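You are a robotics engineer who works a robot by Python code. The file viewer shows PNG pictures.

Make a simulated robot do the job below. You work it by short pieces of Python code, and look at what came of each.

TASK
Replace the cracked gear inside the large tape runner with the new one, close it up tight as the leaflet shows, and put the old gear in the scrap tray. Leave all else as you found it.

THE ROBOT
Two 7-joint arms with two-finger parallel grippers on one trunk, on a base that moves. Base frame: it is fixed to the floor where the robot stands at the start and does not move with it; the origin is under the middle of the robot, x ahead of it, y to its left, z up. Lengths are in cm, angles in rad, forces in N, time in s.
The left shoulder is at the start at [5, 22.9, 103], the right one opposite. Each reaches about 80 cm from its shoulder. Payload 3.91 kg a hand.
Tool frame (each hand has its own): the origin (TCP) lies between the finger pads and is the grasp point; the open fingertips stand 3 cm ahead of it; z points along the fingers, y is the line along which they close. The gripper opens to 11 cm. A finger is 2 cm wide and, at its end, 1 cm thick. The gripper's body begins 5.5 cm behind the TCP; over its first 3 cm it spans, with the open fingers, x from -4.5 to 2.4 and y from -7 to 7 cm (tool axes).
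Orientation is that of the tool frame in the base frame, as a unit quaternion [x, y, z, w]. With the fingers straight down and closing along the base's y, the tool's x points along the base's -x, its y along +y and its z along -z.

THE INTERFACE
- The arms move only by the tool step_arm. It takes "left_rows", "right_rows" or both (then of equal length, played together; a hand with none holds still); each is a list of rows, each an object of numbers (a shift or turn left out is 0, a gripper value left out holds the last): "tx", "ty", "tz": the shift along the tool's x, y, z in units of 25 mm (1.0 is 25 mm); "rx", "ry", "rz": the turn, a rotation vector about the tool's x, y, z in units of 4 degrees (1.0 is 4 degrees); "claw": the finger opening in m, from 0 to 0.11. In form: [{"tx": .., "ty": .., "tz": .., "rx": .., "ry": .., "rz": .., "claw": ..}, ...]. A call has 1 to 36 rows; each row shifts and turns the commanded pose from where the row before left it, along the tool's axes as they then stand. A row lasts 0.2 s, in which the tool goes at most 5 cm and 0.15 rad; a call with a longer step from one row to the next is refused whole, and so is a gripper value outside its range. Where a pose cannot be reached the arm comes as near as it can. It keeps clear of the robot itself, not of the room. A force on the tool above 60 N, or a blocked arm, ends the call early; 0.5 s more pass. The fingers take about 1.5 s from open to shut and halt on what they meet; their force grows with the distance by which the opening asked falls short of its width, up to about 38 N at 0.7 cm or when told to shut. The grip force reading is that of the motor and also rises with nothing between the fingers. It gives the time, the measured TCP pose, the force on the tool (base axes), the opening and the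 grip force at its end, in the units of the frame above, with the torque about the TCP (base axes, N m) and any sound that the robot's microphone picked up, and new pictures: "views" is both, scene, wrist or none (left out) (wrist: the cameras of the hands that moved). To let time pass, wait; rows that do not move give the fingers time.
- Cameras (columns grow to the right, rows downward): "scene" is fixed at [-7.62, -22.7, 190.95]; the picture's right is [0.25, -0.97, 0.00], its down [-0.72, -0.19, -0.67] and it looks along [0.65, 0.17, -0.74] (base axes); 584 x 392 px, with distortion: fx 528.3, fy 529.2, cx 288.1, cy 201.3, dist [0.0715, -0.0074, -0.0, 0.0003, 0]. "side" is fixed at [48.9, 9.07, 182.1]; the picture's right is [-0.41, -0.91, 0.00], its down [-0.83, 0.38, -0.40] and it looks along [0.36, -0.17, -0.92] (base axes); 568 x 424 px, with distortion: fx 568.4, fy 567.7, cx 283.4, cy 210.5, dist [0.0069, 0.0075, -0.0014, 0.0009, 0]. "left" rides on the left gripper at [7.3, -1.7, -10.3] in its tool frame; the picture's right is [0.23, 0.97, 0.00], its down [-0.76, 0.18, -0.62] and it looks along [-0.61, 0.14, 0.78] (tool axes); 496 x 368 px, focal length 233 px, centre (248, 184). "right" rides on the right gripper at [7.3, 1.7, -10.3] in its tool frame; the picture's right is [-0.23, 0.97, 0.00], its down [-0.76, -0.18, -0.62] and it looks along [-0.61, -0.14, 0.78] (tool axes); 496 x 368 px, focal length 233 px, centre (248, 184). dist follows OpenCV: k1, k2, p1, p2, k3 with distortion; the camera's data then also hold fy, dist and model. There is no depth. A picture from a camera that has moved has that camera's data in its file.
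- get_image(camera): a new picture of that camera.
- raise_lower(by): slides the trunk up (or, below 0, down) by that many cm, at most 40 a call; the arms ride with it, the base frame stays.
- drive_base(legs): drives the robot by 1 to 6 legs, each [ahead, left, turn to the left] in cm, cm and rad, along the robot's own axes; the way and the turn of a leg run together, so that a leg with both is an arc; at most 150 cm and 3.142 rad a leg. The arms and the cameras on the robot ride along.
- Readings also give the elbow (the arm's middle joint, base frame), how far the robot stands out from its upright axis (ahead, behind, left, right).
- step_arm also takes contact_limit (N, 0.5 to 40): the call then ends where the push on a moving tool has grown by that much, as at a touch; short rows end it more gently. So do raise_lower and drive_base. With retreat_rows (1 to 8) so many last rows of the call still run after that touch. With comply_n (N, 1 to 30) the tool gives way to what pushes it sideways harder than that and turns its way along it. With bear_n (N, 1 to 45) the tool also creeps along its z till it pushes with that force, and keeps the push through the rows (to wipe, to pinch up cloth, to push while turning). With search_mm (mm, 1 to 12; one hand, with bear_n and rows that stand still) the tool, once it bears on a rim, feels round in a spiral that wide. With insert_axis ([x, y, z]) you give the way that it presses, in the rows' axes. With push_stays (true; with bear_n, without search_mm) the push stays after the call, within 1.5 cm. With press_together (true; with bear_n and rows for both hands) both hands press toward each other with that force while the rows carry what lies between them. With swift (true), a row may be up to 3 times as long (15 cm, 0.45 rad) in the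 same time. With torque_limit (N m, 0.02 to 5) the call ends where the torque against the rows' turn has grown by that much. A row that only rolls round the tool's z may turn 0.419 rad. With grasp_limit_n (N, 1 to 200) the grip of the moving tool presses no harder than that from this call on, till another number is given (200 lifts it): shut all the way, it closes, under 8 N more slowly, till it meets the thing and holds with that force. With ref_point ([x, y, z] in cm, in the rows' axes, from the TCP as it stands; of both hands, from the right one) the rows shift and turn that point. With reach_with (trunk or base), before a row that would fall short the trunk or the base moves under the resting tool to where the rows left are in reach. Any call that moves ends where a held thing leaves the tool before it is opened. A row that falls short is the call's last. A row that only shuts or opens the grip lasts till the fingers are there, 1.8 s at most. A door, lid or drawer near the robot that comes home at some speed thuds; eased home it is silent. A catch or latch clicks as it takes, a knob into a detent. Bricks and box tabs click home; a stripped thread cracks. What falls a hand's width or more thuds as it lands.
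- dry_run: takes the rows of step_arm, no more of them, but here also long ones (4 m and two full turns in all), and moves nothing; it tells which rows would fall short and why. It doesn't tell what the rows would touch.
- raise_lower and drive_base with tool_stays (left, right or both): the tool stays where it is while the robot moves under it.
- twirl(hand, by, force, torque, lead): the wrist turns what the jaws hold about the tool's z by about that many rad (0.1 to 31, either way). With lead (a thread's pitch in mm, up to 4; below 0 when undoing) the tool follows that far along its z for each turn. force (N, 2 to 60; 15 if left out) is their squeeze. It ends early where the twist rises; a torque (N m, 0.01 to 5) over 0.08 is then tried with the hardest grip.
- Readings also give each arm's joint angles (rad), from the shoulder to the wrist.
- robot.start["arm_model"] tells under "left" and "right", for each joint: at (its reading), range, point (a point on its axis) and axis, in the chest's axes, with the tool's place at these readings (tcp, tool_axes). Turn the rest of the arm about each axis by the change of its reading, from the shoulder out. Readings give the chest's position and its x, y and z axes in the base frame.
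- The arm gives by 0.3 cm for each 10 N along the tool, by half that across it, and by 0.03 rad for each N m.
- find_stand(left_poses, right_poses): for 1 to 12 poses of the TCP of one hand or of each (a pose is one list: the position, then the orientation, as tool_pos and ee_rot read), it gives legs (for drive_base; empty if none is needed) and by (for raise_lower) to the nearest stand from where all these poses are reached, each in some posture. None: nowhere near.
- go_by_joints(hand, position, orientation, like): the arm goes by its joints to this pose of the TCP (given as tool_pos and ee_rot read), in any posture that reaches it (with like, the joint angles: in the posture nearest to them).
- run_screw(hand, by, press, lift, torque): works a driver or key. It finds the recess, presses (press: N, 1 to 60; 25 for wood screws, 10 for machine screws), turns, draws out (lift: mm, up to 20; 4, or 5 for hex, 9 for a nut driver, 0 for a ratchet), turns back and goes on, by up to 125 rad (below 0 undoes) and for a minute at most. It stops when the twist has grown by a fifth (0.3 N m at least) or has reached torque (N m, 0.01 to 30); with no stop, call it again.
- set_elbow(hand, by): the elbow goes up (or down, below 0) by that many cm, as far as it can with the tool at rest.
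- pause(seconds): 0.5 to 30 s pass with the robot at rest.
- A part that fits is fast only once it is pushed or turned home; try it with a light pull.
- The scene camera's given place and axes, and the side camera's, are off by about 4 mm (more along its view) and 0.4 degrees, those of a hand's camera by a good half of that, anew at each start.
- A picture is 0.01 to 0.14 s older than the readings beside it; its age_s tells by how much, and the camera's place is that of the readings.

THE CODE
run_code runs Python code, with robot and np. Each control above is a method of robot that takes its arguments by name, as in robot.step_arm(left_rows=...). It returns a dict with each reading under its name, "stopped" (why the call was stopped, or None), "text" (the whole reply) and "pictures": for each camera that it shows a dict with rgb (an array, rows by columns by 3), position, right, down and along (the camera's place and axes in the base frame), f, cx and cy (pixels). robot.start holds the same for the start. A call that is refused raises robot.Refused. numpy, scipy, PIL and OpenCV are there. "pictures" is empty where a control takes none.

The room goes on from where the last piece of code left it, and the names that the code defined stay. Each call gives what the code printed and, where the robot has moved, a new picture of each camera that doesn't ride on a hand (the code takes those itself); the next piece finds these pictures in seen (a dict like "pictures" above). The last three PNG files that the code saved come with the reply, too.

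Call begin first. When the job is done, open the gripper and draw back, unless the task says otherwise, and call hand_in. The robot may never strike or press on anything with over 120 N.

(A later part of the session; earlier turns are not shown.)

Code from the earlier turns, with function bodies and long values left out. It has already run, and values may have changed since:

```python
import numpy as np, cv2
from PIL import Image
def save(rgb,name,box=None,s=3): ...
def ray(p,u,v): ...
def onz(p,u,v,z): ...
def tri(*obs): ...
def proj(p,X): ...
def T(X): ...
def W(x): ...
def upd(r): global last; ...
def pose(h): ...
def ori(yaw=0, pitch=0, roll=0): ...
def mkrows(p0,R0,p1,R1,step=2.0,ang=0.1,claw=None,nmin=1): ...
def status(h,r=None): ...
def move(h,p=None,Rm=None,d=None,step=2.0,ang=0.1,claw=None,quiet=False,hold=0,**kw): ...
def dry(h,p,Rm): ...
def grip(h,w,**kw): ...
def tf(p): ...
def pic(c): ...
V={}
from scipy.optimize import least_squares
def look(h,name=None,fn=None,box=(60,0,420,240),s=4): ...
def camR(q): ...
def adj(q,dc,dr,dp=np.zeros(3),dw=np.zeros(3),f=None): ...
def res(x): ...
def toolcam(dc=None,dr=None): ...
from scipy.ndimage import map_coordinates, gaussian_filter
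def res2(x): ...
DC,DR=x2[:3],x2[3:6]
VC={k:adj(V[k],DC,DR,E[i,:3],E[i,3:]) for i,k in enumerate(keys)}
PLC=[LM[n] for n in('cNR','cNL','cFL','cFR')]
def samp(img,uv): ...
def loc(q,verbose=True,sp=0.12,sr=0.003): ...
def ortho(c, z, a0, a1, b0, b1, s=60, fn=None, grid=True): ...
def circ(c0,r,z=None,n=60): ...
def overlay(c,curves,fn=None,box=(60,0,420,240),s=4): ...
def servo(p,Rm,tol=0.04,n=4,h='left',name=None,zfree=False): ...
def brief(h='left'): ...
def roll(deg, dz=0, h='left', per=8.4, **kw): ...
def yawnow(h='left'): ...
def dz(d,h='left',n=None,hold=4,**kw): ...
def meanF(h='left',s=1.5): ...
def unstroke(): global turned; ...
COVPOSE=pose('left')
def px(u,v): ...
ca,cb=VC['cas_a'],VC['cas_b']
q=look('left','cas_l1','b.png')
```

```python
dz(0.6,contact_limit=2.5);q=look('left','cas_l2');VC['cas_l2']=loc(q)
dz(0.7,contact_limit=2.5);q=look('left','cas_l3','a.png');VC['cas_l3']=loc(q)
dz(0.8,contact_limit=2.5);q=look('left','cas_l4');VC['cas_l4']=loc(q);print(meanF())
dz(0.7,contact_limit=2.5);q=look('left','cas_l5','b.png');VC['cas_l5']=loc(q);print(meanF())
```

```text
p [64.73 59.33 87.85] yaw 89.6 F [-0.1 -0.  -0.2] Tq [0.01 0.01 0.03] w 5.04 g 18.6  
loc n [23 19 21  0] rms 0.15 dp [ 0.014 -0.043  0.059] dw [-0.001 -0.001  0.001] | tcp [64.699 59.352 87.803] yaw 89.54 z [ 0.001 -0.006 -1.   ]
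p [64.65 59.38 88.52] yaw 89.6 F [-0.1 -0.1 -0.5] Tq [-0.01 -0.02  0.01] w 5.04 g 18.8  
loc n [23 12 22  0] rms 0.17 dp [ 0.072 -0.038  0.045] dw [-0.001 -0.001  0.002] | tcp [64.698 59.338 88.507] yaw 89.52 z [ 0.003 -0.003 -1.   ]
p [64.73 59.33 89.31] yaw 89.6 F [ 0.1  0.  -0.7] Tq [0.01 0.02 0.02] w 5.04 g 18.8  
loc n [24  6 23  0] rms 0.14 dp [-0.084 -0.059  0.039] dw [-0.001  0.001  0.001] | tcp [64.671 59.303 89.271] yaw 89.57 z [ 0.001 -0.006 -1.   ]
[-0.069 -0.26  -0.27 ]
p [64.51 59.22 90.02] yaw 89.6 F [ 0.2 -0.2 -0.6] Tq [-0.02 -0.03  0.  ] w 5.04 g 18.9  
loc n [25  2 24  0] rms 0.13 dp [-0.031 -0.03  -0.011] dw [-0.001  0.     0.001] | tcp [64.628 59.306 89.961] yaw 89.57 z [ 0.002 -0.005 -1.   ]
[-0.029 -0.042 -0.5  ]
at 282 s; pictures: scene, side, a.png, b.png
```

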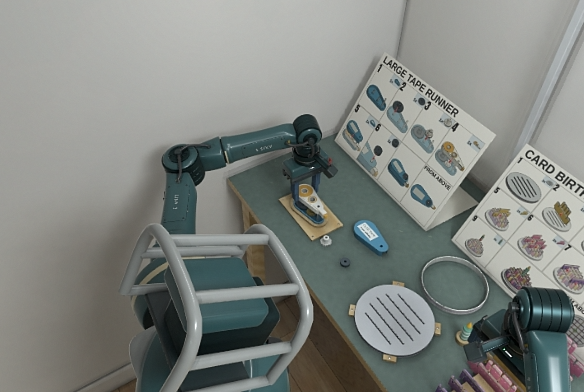

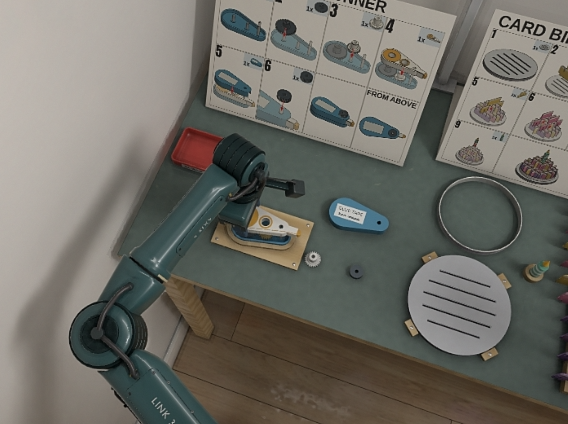

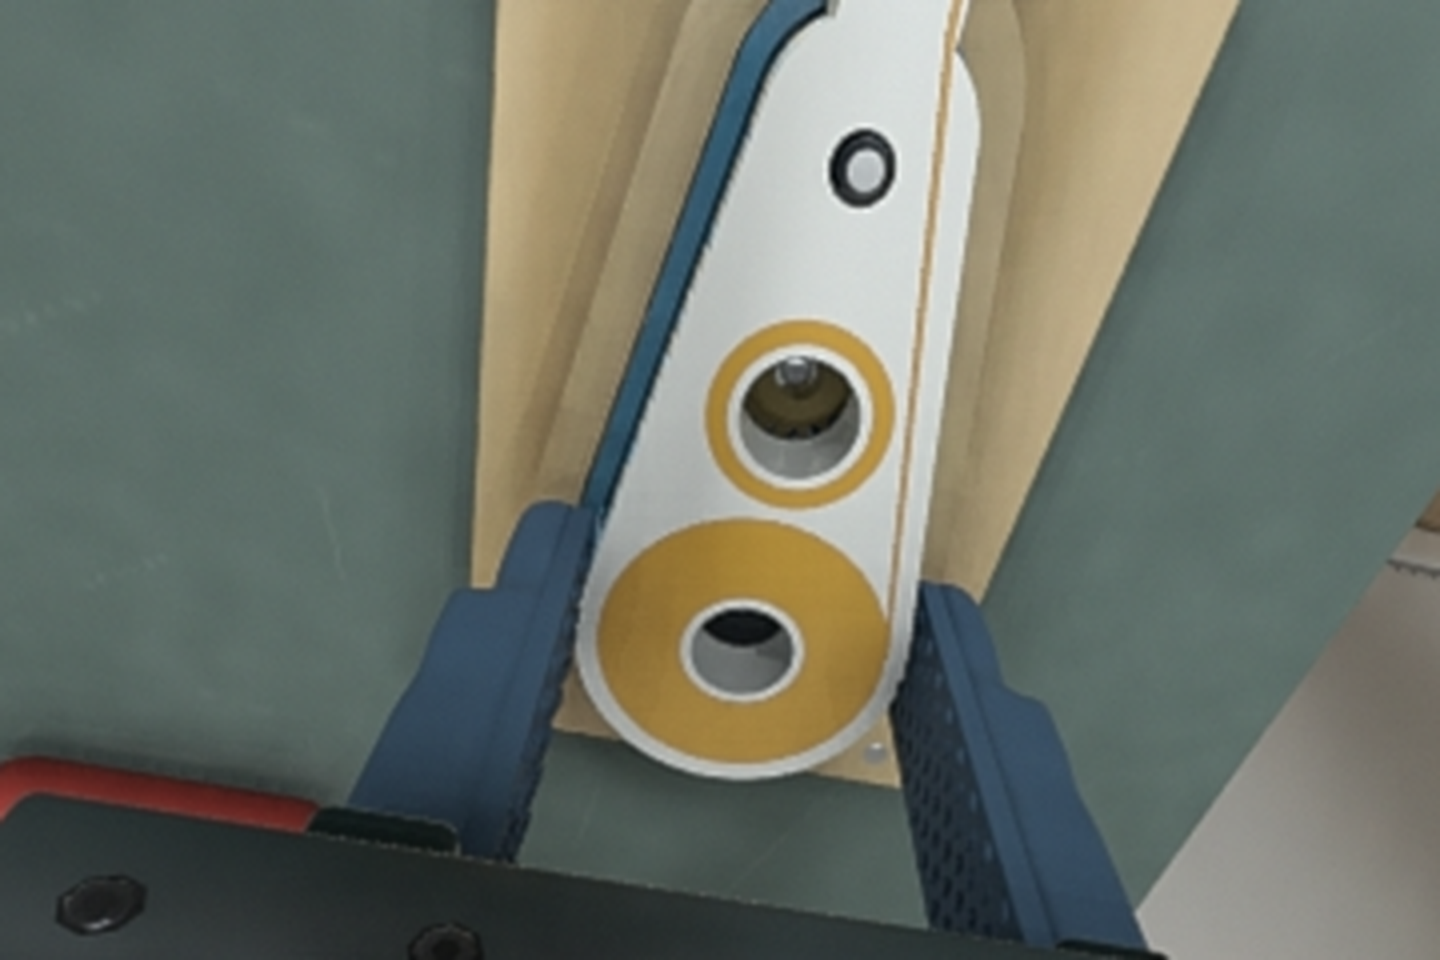

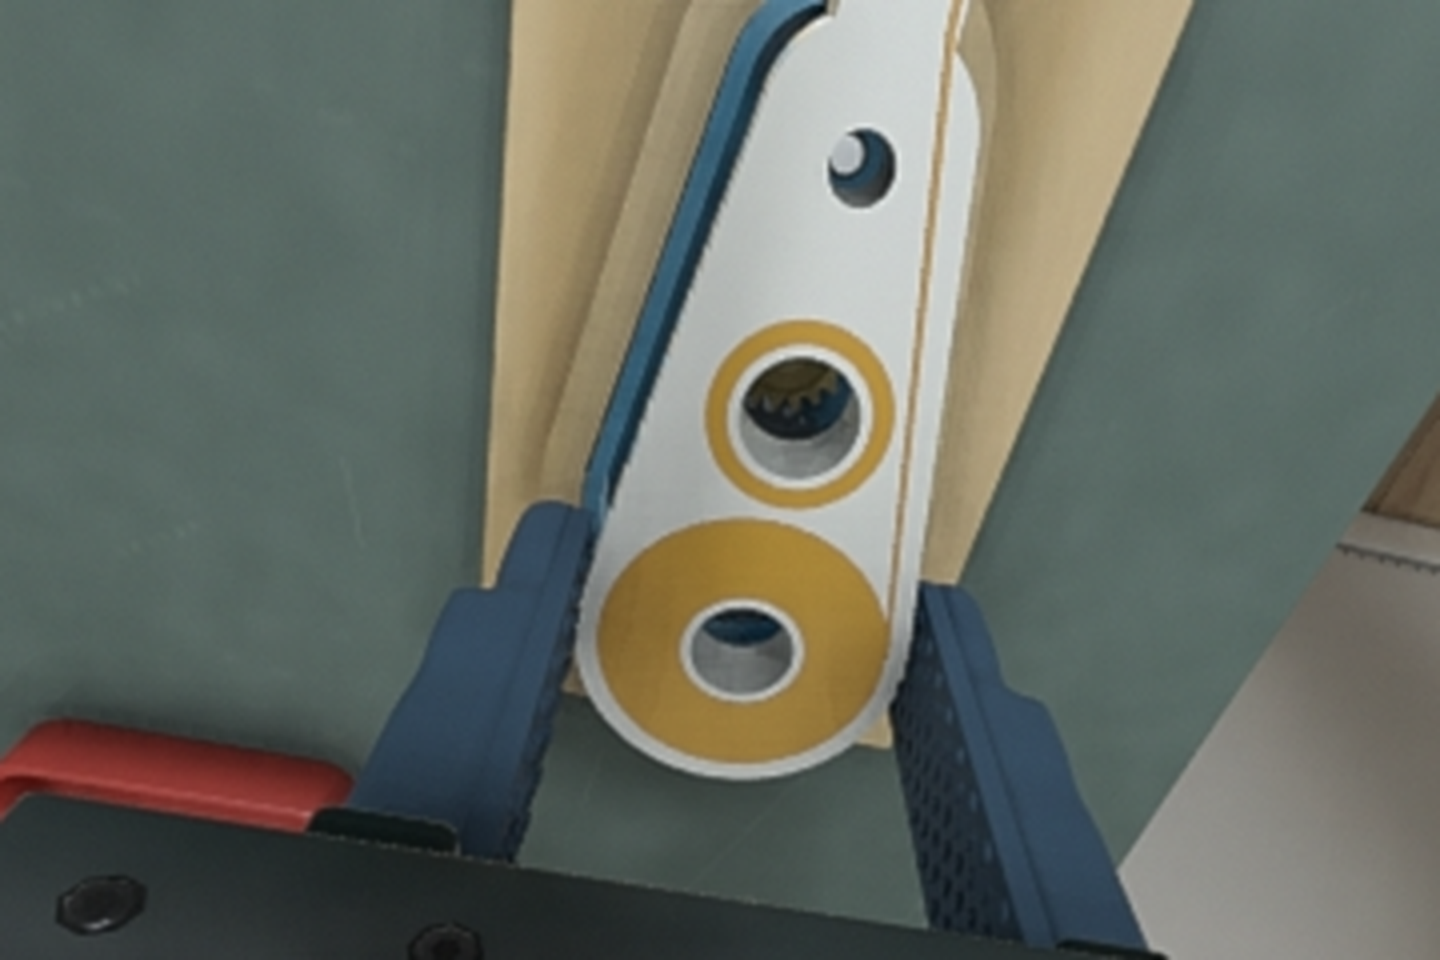

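```python
dz(2.0,n=5,hold=0)
move('left',[75,60,92],ori(90,0),step=1.5)
move('left',[75,60,86.0],ori(90,0),step=1.0)
move('left',d=[0,0,-1.2],step=0.08,contact_limit=2.0)
print(meanF(s=0.6))
grip('left',0.064)
q=look('left','cas_dn','a.png');CASPOSE=pose('left');VC['cas_dn']=loc(q);print(CASPOSE[0])
move('left',d=[0,0,6.5],step=1.5,quiet=True)
move('left',[64.74,59.3,90],ori(90,0),quiet=True)
q=look('left','g_a','b.png');VC['g_a']=loc(q)
move('left',[64.74,56,90.5],ori(0,0),ang=0.14,claw=0.11,quiet=True)
q=look('left','g_b','c.png');VC['g_b']=loc(q)
```

```text
p [64.52 59.34 92.09] yaw 89.6 F [-0.1  0.1  0.7] Tq [-0.01 -0.01  0.  ] w 5.04 g 18.6  
left t 285.9 p [75.12 60.11 91.92] yaw 90.0 zax [ 0.004 -0.002 -1.   ] F [ 0.7 -0.  -1.2] Tq [0.01 0.01 0.02] w 5.04 g 18.1 elb [ 45.  59. 107.] stop: None
   >> left joints allow a turn about the tool's z of: [1.396, -4.538]
left t 287.4 p [74.77 60.08 85.95] yaw 90.0 zax [-0.007  0.005 -1.   ] F [-0.5  0.4 -0.6] Tq [-0.02 -0.01 -0.04] w 5.04 g 18.7 elb [ 45.  60. 104.] stop: None
   >> left joints allow a turn about the tool's z of: [1.396, -4.538]
left t 291.1 p [74.98 59.99 85.37] yaw 90.1 zax [-0.006  0.002 -1.   ] F [0.9 0.5 0.7] Tq [-0.07  0.03  0.03] w 5.04 g 18.2 elb [ 45.  60. 104.] stop: stopped in row 16 (left hand): the force on the tool changed by as much as was asked; the commanded pose now lies on the row's line, as far along as the tool got
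   >> left joints allow a turn about the tool's z of: [1.396, -4.363]
   >> stopped in row 16 (left hand): the force on the tool changed by as much as was asked; the commanded pose now lies on the row's line, as far along as the tool got
[ 0.064 -0.313  0.34 ]
left t 292.2 p [74.98 59.97 85.37] yaw 90.1 zax [-0.006  0.002 -1.   ] F [-0.8  0.  -0.5] Tq [-0.02 -0.01  0.03] w 6.47 g 0.1 elb [ 45.  60. 104.] stop: None
   >> left joints allow a turn about the tool's z of: [1.396, -4.363]
loc n [20 16 22  0] rms 0.13 dp [-0.078 -0.009  0.085] dw [0.001 0.001 0.002] | tcp [74.83  59.966 85.182] yaw 90.12 z [-0.005  0.005 -1.   ]
[74.983 59.98  85.37 ]
loc n [25 38 19  0] rms 0.16 dp [-0.012 -0.051 -0.001] dw [-0.001 -0.001  0.002] | tcp [64.735 59.246 89.932] yaw 90.07 z [ 0.006  0.002 -1.   ]
loc n [40 27 40 27] rms 0.15 dp [-0.02  -0.01   0.016] dw [0.001 0.003 0.002] | tcp [64.903 55.987 90.378] yaw 0.03 z [-0.006 -0.004 -1.   ]
at 300 s; pictures: scene, side, a.png, b.png, c.png
```

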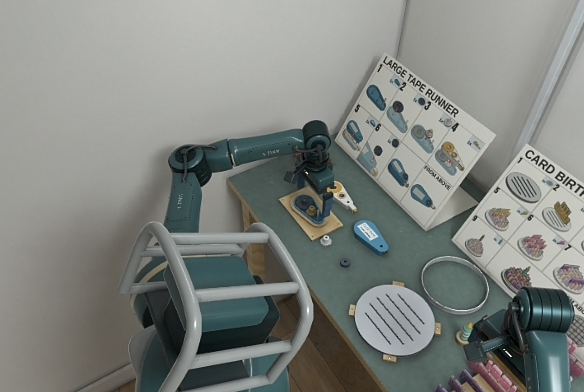

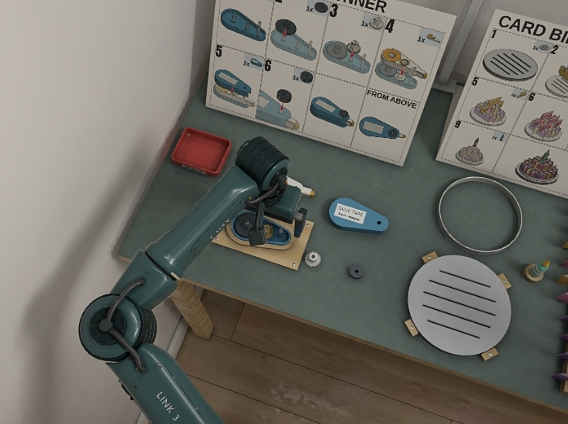

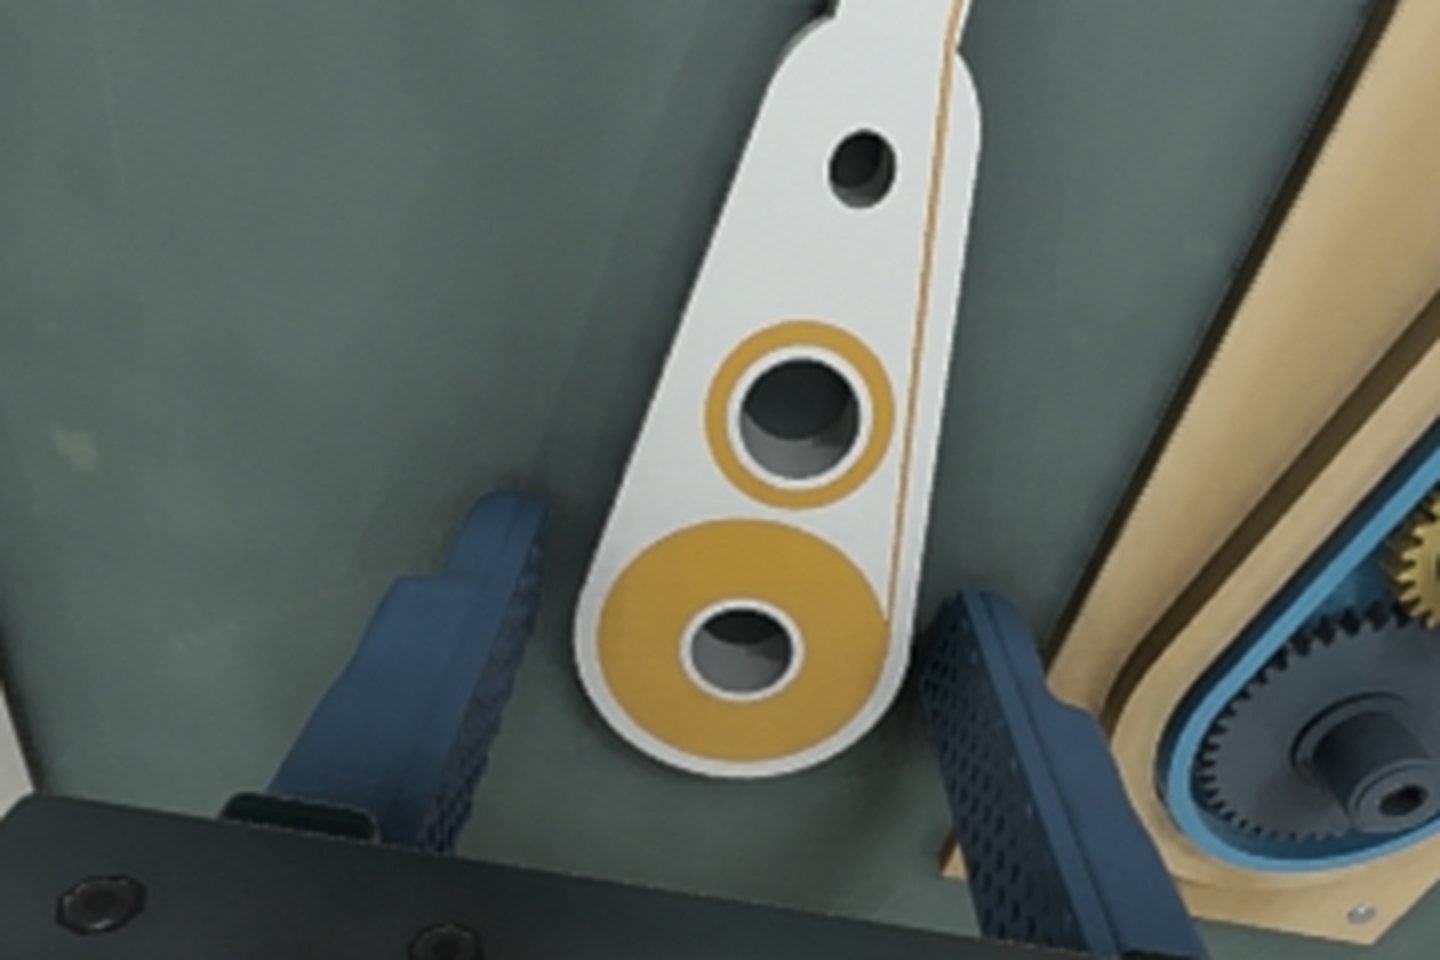

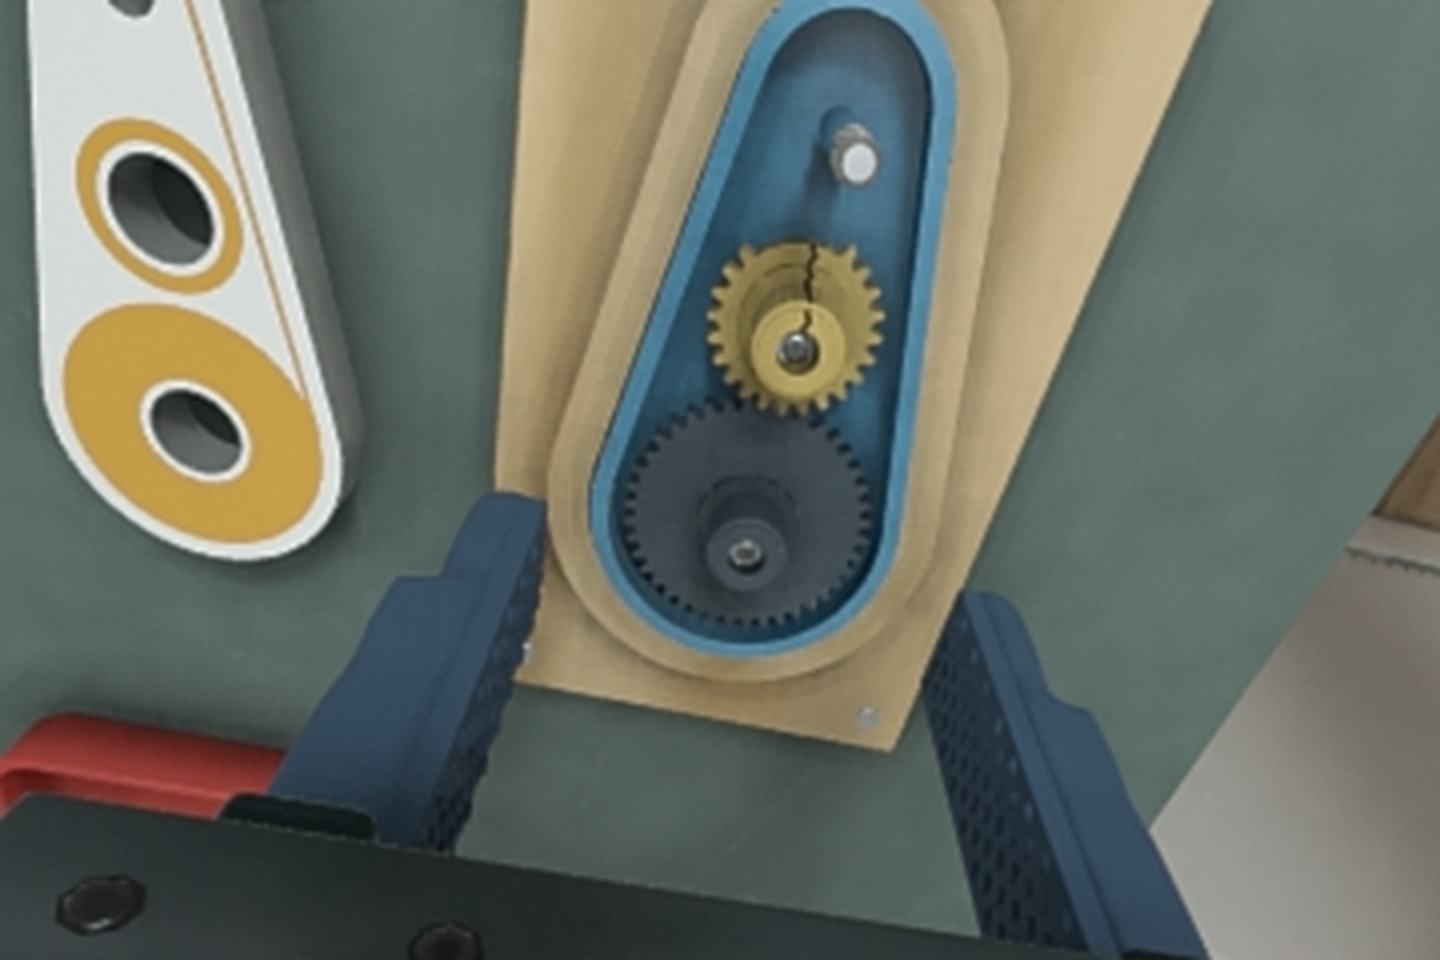

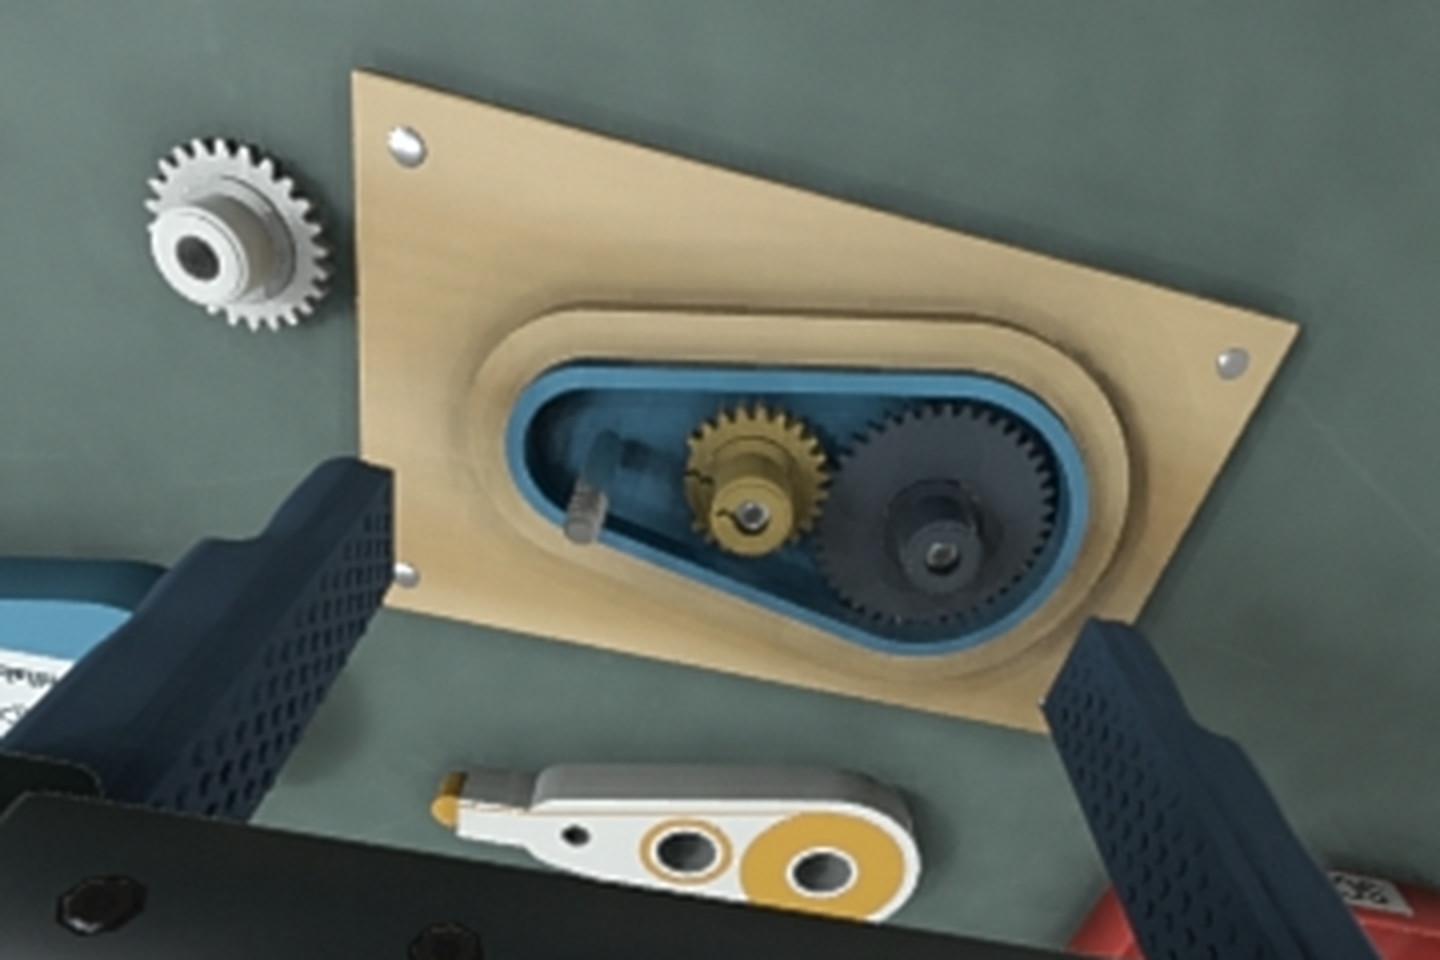

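```python
ga,gb=VC['g_a'],VC['g_b']
for n,a_,b_ in [('hub2',(799,353),(751,516)),('pin2',(796,348),(752,513)),('hub1',(747,556),(939,557)),('pin1',(746,550),(940,551)),('stud',(859,163),(582,527))]:
    print(n,tri((ga,*px(*a_)),(gb,*px(*b_))))
i0=ortho(ga,83.5,61.5,68,52,63,100);i1=ortho(gb,83.5,61.5,68,52,63,100)
Image.fromarray(np.vstack([i0,i1])).save('a.png')
ortho(loc(V['nut0']),82.62,60.5,65,44,48.5,200,'b.png');
```

```text
hub2 (array([64.691, 55.994, 84.906]), [0.012, 0.012])
pin2 (array([64.735, 56.011, 84.664]), [0.001, 0.001])
hub1 (array([64.687, 59.596, 84.931]), [0.029, 0.029])
pin1 (array([64.701, 59.661, 84.614]), [0.014, 0.014])
stud (array([64.744, 53.173, 86.578]), [0.0, 0.0])
loc n [18  0 25 40] rms 0.18 dp [-0.074  0.031 -0.058] dw [-0.     0.001  0.   ] | tcp [64.774 53.213 88.576] yaw 90.08 z [-0.     0.002 -1.   ]
at 300 s; pictures: a.png, b.png
```

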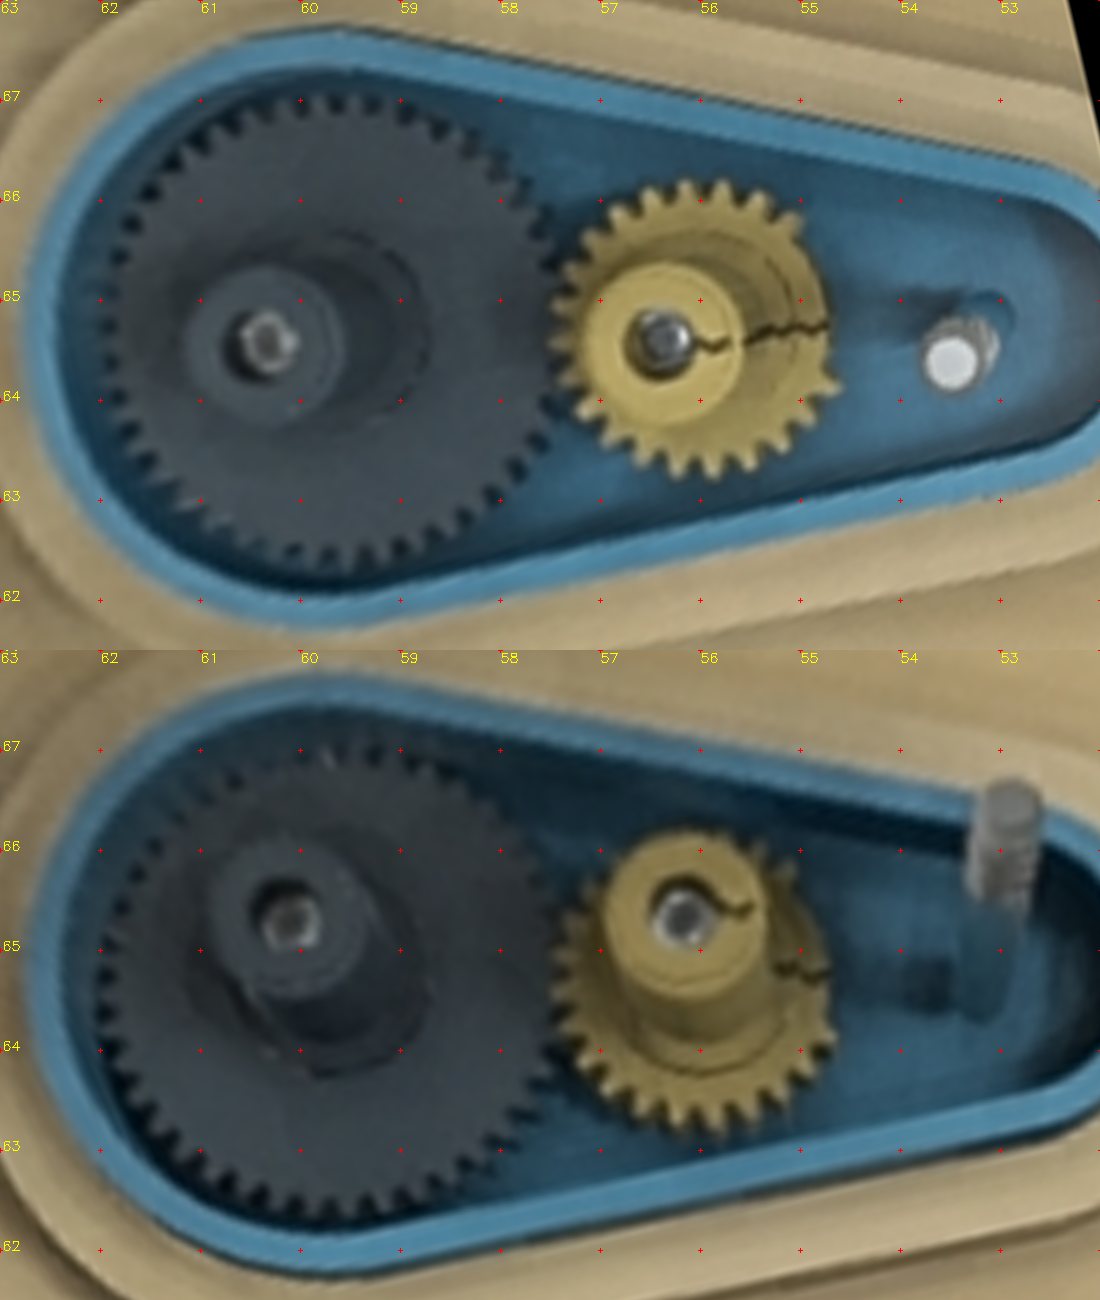

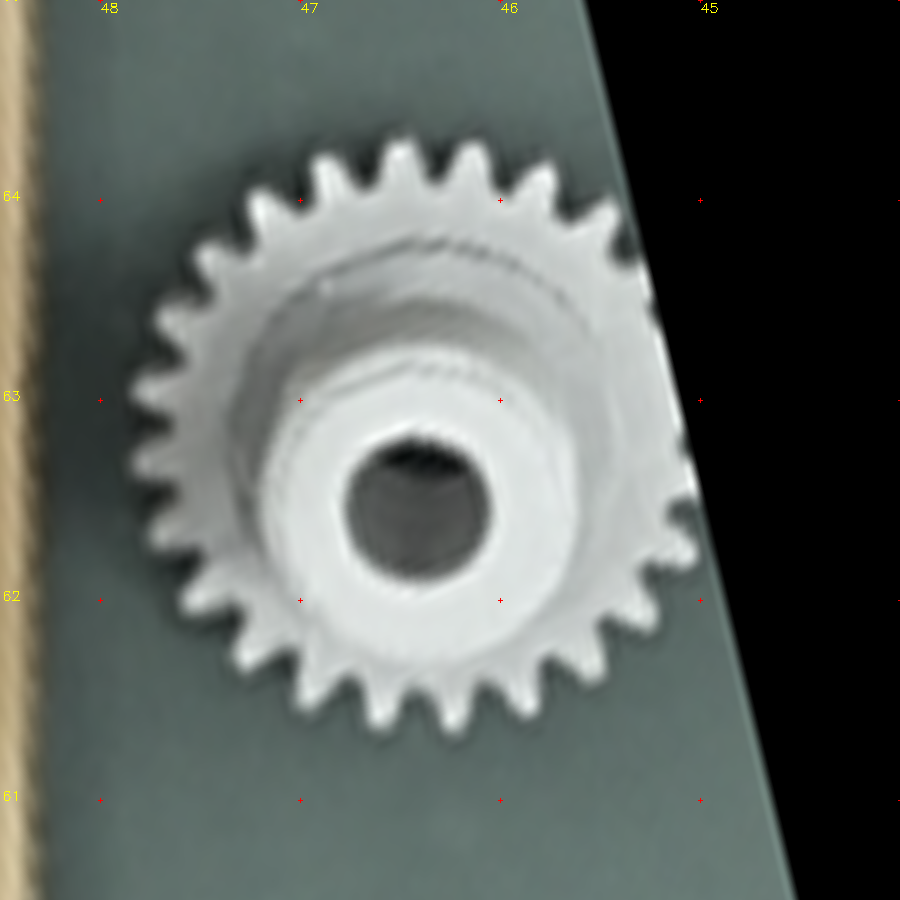

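```python
move('left',[64.72,56,91],ori(90,0),ang=0.14,claw=0.026,quiet=True)
c=servo([64.72,56.0,89.2],ori(90,0),tol=0.07)
move('left',d=[0,0,-2.25],step=0.4,contact_limit=3)
c=servo([64.72,56.0,86.95],ori(90,0),tol=0.05,n=2)
q=look('left','og_pre')
grip('left',0.0,grasp_limit_n=12)
q=look('left','og_grip','a.png');VC['og_grip']=loc(q);print(meanF())
dz(0.3,contact_limit=2.5);print(meanF())
dz(0.5,contact_limit=2.5);print(meanF())
q=look('left','og_l1','b.png');VC['og_l1']=loc(q)
```

```text
loc n [26 21 37 15] rms 0.14 dp [-0.075  0.001 -0.019] dw [-0.     0.001  0.001] | tcp [64.833 55.999 90.93 ] yaw 90.20 z [ 0.002 -0.002 -1.   ]
loc n [25 23 37 14] rms 0.14 dp [ 0.081  0.002 -0.059] dw [-0.001 -0.001  0.001] | tcp [64.667 55.993 89.292] yaw 90.20 z [-0.004  0.003 -1.   ]
loc n [26 22 38 14] rms 0.15 dp [ 0.08   0.077 -0.043] dw [-0.    -0.001  0.002] | tcp [64.648 56.019 89.199] yaw 89.70 z [ 0.003 -0.002 -1.   ]
loc n [26 22 37 14] rms 0.14 dp [-0.014 -0.028  0.005] dw [-0.001 -0.     0.002] | tcp [64.789 56.04  89.197] yaw 90.21 z [ 0.002 -0.002 -1.   ]
left t 308.5 p [64.81 56.04 87.07] yaw 90.1 zax [-0.001 -0.002 -1.   ] F [0.3 1.  0.1] Tq [0.   0.   0.02] w 2.62 g 0.0 elb [ 36.  67. 105.] stop: None
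   >> left joints allow a turn about the tool's z of: [1.745, -4.014]
loc n [23 21 37 15] rms 0.29 dp [-0.052 -0.168 -0.139] dw [0.015 0.    0.005] | tcp [64.786 56.005 87.125] yaw 90.36 z [-0.     0.014 -1.   ]
loc n [23 21 38 17] rms 0.63 dp [-0.031 -0.636 -0.107] dw [ 0.043 -0.     0.009] | tcp [64.661 55.787 87.023] yaw 90.17 z [-0.004  0.035 -0.999]
loc n [23  0 36 16] rms 0.14 dp [ 0.025 -0.012 -0.051] dw [-0.001 -0.     0.001] | tcp [64.772 56.169 86.738] yaw 89.73 z [ 0.006 -0.044 -0.999]
left t 313.1 p [64.72 56.09 86.78] yaw 89.6 zax [ 0.004 -0.045 -0.999] F [-0.3 -0.1  0. ] Tq [0.01 0.01 0.05] w 1.45 g 10.0 elb [ 37.  67. 104.] stop: None
   >> left joints allow a turn about the tool's z of: [1.745, -4.189]
loc n [27  0 36 16] rms 0.13 dp [ 0.026 -0.015 -0.051] dw [-0.001 -0.     0.001] | tcp [64.776 56.167 86.737] yaw 89.71 z [ 0.006 -0.044 -0.999]
[-0.077  0.037 -0.12 ]
p [64.81 56.18 87.14] yaw 89.6 F [0. 0. 0.] Tq [ 0.01  0.01 -0.01] w 1.45 g 10.2  
[0.145 0.195 0.1  ]
p [64.69 56.19 87.46] yaw 89.7 F [-0.5  0.3 -0.2] Tq [-0.01 -0.01 -0.01] w 1.45 g 9.1  
[-0.374  0.029 -0.14 ]
loc n [27 14 38 16] rms 0.35 dp [-0.041 -0.125  0.095] dw [ 0.015 -0.001  0.006] | tcp [64.804 56.101 87.596] yaw 89.86 z [ 0.005 -0.03  -1.   ]
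at 322 s; pictures: scene, side, a.png, b.png
```

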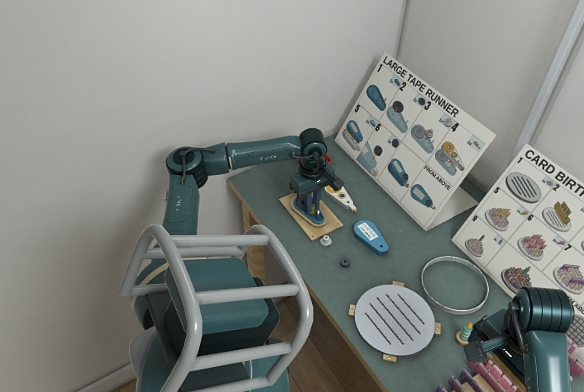

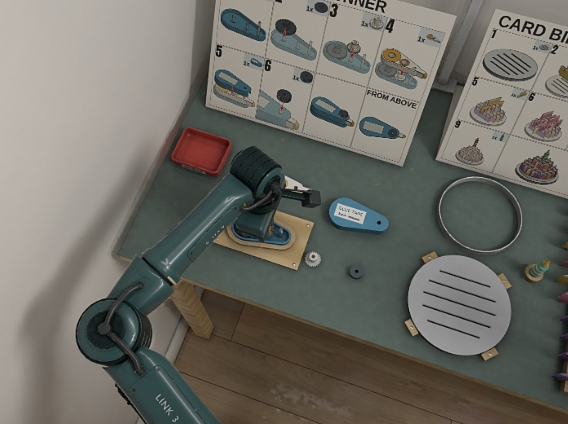

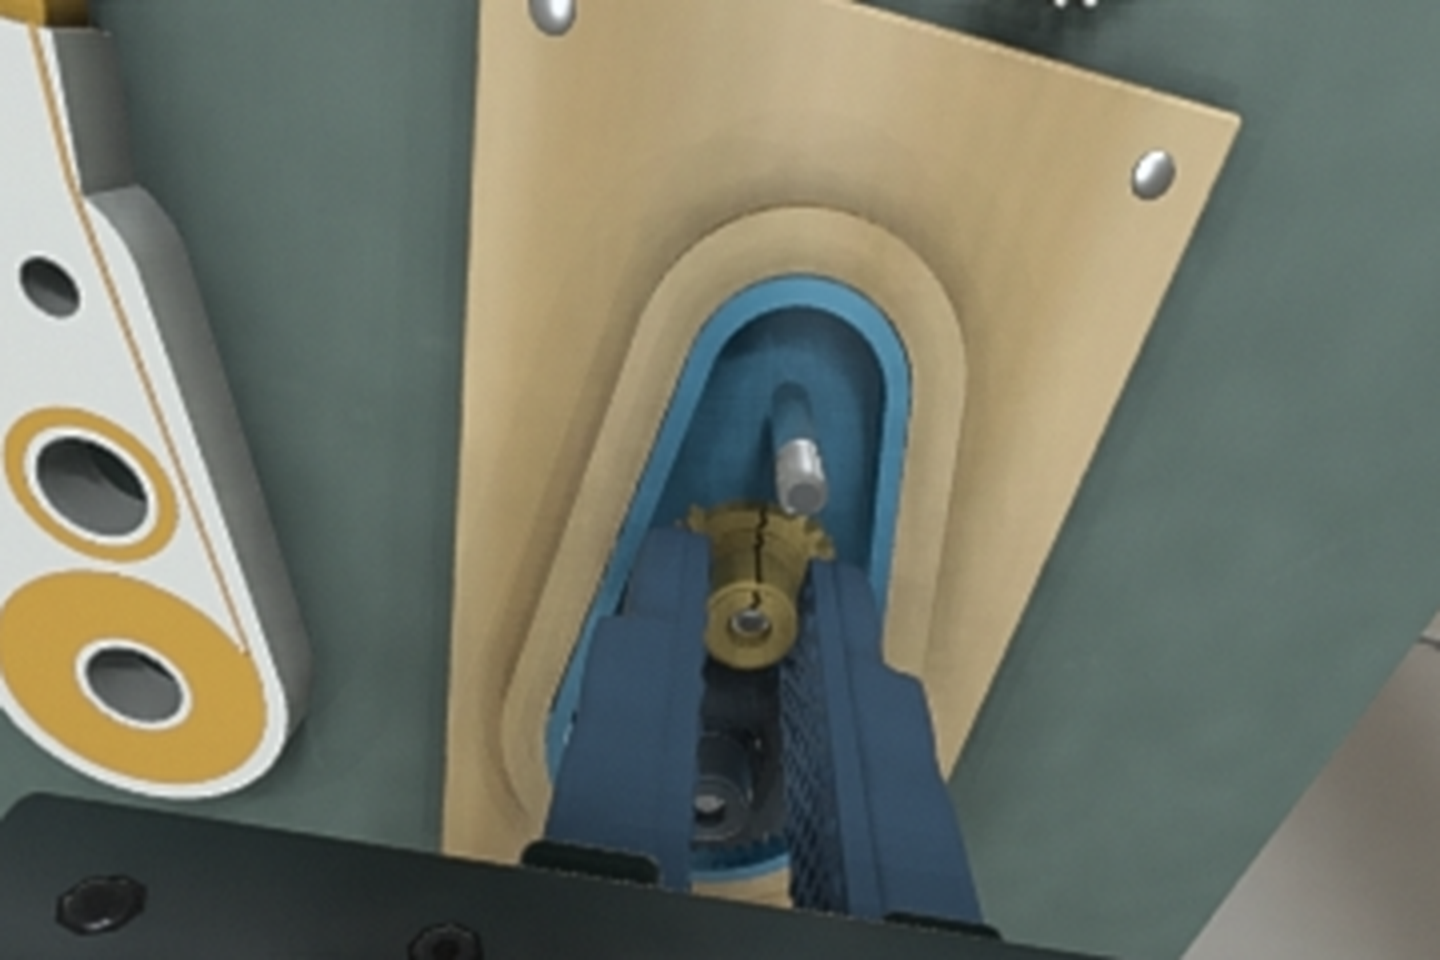

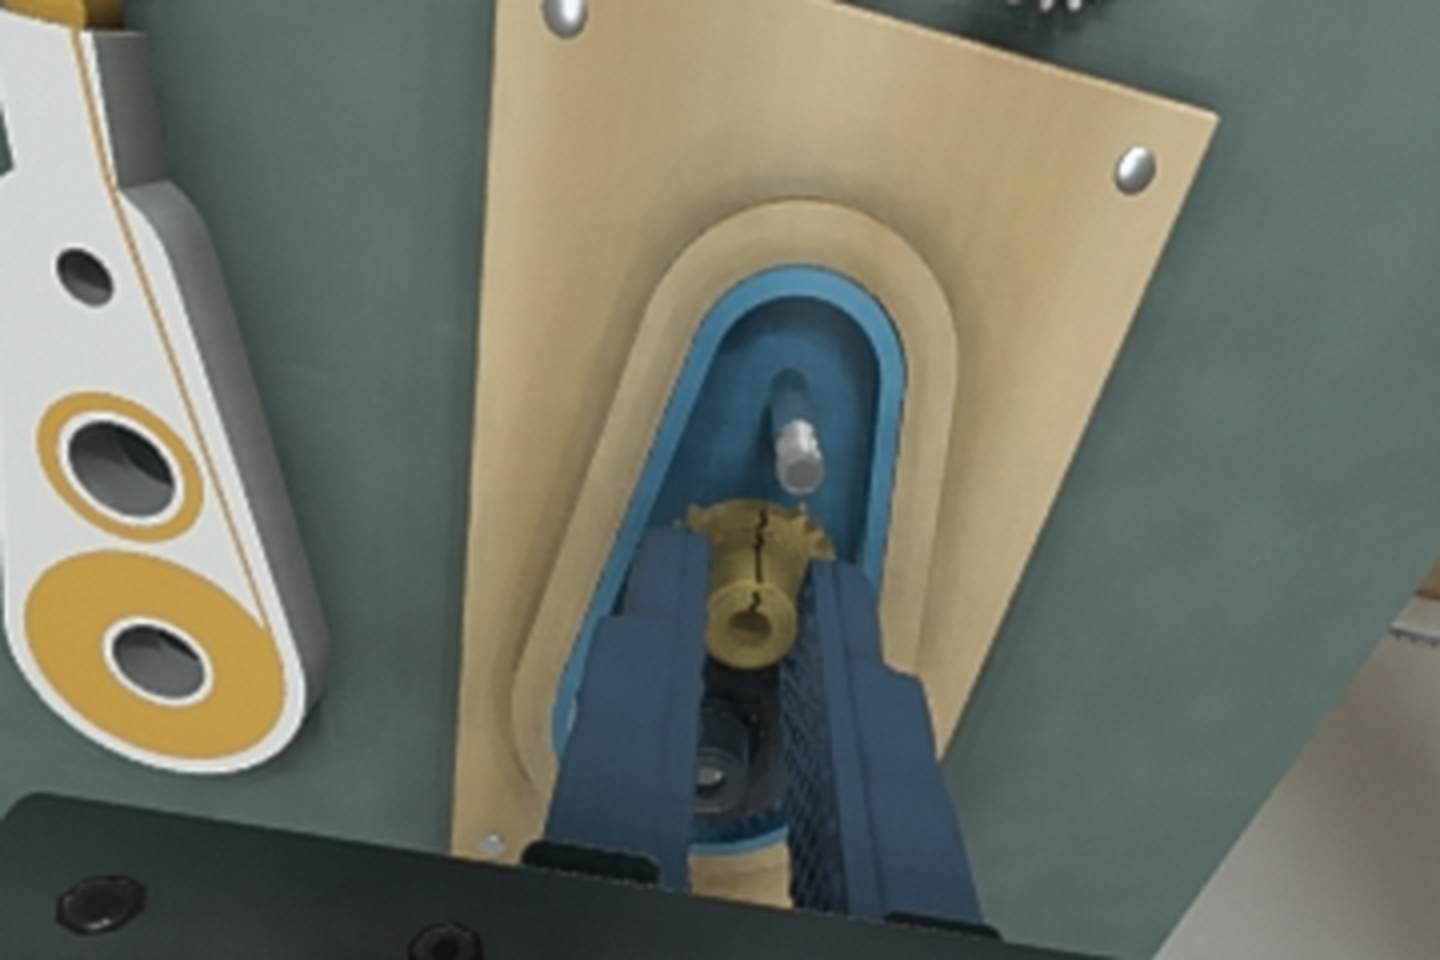

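```python
move('left',d=[0,0,1.3],step=0.1,contact_limit=2.5);print(meanF())
move('left',d=[0,0,4],Rm=ori(90,0),step=1)
def loc(q,verbose=True,sp=0.1,sr=0.002):
    rgb=q['rgb'].astype(float);G=gaussian_filter(rgb[...,0],0.6)
    dp=np.zeros(3);dw=np.zeros(3);cen=np.mean(PLC,0)
    for it,rad in enumerate((6,3)):
        c=adj(q,DC,DR,dp,dw);data=[]
        for i in range(4):
            a_,b_=PLC[i],PLC[(i+1)%4]
            for t in np.linspace(0.04,0.96,40):
                X=a_+(b_-a_)*t;uv=proj(c,X)[0]
                if not(8<uv[0]<488 and 8<uv[1]<360): continue
                # skip points whose line of sight passes through or near the nest / runner
                ok=True
                for zz in(83.2,84.2,85.6):
                    Y=X+(c['position']-X)*(zz-X[2])/(c['position'][2]-X[2]);bb=np.clip(Y[1],53.2,59.7);rr=1.65+(bb-53.2)/6.5*1.25+(1.15 if zz<83.5 else 0.35)
                    if np.hypot(Y[0]-64.74,Y[1]-bb)<rr: ok=False
                if not ok: continue
                tg=proj(c,X+(b_-a_)*0.01)[0]-uv;tg/=np.linalg.norm(tg);n=np.array([tg[1],-tg[0]])
                if n@(proj(c,X+(X-cen)*0.05)[0]-uv)<0:n=-n
                ss=np.arange(-rad,rad+.01,0.25);pr=samp(G,uv+ss[:,None]*n);g=-(np.gradient(pr,0.25))
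                j=int(np.argmax(g))
                if j<3 or j>len(ss)-4 or g[j]<12: continue
                w=np.clip(g[j-3:j+4]-g[j]*0.5,0,None);s0=(w*ss[j-3:j+4]).sum()/w.sum()
                pin=uv+(s0-2.5)*n;pout=uv+(s0+7)*n
                ci=np.array([samp(rgb[...,k],pin[None])[0] for k in range(3)]);co=np.array([samp(rgb[...,k],pout[None])[0] for k in range(3)])
                if not(ci[0]>ci[1]+5 and ci[1]>ci[2]+15 and ci[0]>100): continue
                if not(co[1]>co[0] and co[1]>co[2]-2): continue
                data.append((X,n,uv+s0*n,i))
        if len(data)<8: print('loc: few edges');break
        Xs=np.array([d[0] for d in data]);Ns=np.array([d[1] for d in data]);Us=np.array([d[2] for d in data])
        wt=np.ones(len(data))
        for k in range(4):
            def e(y): return ((proj(adj(q,DC,DR,y[:3],y[3:]),Xs)-Us)*Ns).sum(1)
            so=least_squares(lambda y:np.r_[e(y)*wt/0.8,y[:3]/sp,y[3:]/sr],np.r_[dp,dw]);dp,dw=so.x[:3],so.x[3:]
            ee=e(so.x);wt=1/np.sqrt(1+(ee/0.35)**2)
    c=adj(q,DC,DR,dp,dw);tc=toolcam()
    c['tR']=camR(c)@camR(tc).T;c['tp']=c['position']-c['tR']@tc['position']
    if verbose and len(data)>=8:
        print('loc n',np.bincount([d[3] for d in data],minlength=4),'rms %.2f'%np.std(ee),'dp',dp,'| tcp',c['tp'],'yaw %.2f'%np.degrees(np.arctan2(-c['tR'][0,1],c['tR'][1,1])),'z',c['tR'][:,2])
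    return c
for k in('og_pre','og_grip','og_l1','cas_grip','cov_grip','g_a','cas_c'): print(k,V[k]['tp']);VC[k]=loc(V[k])
q=look('left','og_up','a.png');VC['og_up']=loc(q)
c=VC['cov_l4'];print('tray',[onz(c,*px(*p_),84.0) for p_ in((40,725),(330,760))])
```

```text
left t 325.2 p [64.71 56.29 88.99] yaw 89.6 zax [ 0.005 -0.044 -0.999] F [ 0.1 -0.1  0.4] Tq [ 0.02 -0.01  0.03] w 1.45 g 10.1 elb [ 36.  67. 105.] stop: None
   >> left joints allow a turn about the tool's z of: [1.745, -4.189]
[ 0.197 -0.075 -0.19 ]
left t 328.0 p [64.71 56.24 92.77] yaw 89.7 zax [-0.003 -0.001 -1.   ] F [ 0.8 -0.2  0.7] Tq [ 0.01 -0.01  0.  ] w 1.45 g 10.5 elb [ 37.  67. 106.] stop: None
   >> left joints allow a turn about the tool's z of: [1.745, -4.189]
og_pre [64.719 56.087 86.78 ]
loc n [23  0 36 16] rms 0.13 dp [ 0.025 -0.02  -0.058] | tcp [64.776 56.166 86.744] yaw 89.70 z [ 0.006 -0.044 -0.999]
og_grip [64.719 56.087 86.78 ]
loc n [27  0 36 16] rms 0.13 dp [ 0.027 -0.021 -0.052] | tcp [64.777 56.165 86.739] yaw 89.69 z [ 0.006 -0.044 -0.999]
og_l1 [64.693 56.187 87.45 ]
loc n [27  0 38 17] rms 0.19 dp [-0.046  0.078  0.105] | tcp [64.819 56.157 87.505] yaw 89.62 z [ 0.004 -0.044 -0.999]
cas_grip [64.657 59.271 86.86 ]
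loc n [23 14 20  0] rms 0.17 dp [ 0.035  0.05  -0.059] | tcp [64.636 59.31  86.865] yaw 89.52 z [ 0.003 -0.004 -1.   ]
cov_grip [64.667 59.42  86.95 ]
loc n [22 16 19  0] rms 0.17 dp [ 0.036  0.023 -0.006] | tcp [64.77  59.354 86.96 ] yaw 89.77 z [-0.005  0.001 -1.   ]
g_a [64.615 59.286 90.03 ]
loc n [25 31 19  0] rms 0.17 dp [-0.006 -0.055 -0.01 ] | tcp [64.743 59.248 89.926] yaw 90.01 z [ 0.006  0.002 -1.   ]
cas_c [60.846 49.985 90.25 ]
loc n [40 24  8 40] rms 0.21 dp [-0.029  0.159 -0.07 ] | tcp [60.969 50.162 90.073] yaw 0.08 z [ 0.47   0.    -0.883]
loc n [31 13 37  7] rms 0.16 dp [-0.005 -0.013 -0.022] | tcp [64.779 56.265 92.694] yaw 89.63 z [-0.005 -0.002 -1.   ]
tray [array([80.037, 69.416, 84.   ]), array([73.251, 69.045, 84.   ])]
at 328 s; pictures: scene, side, a.png
```

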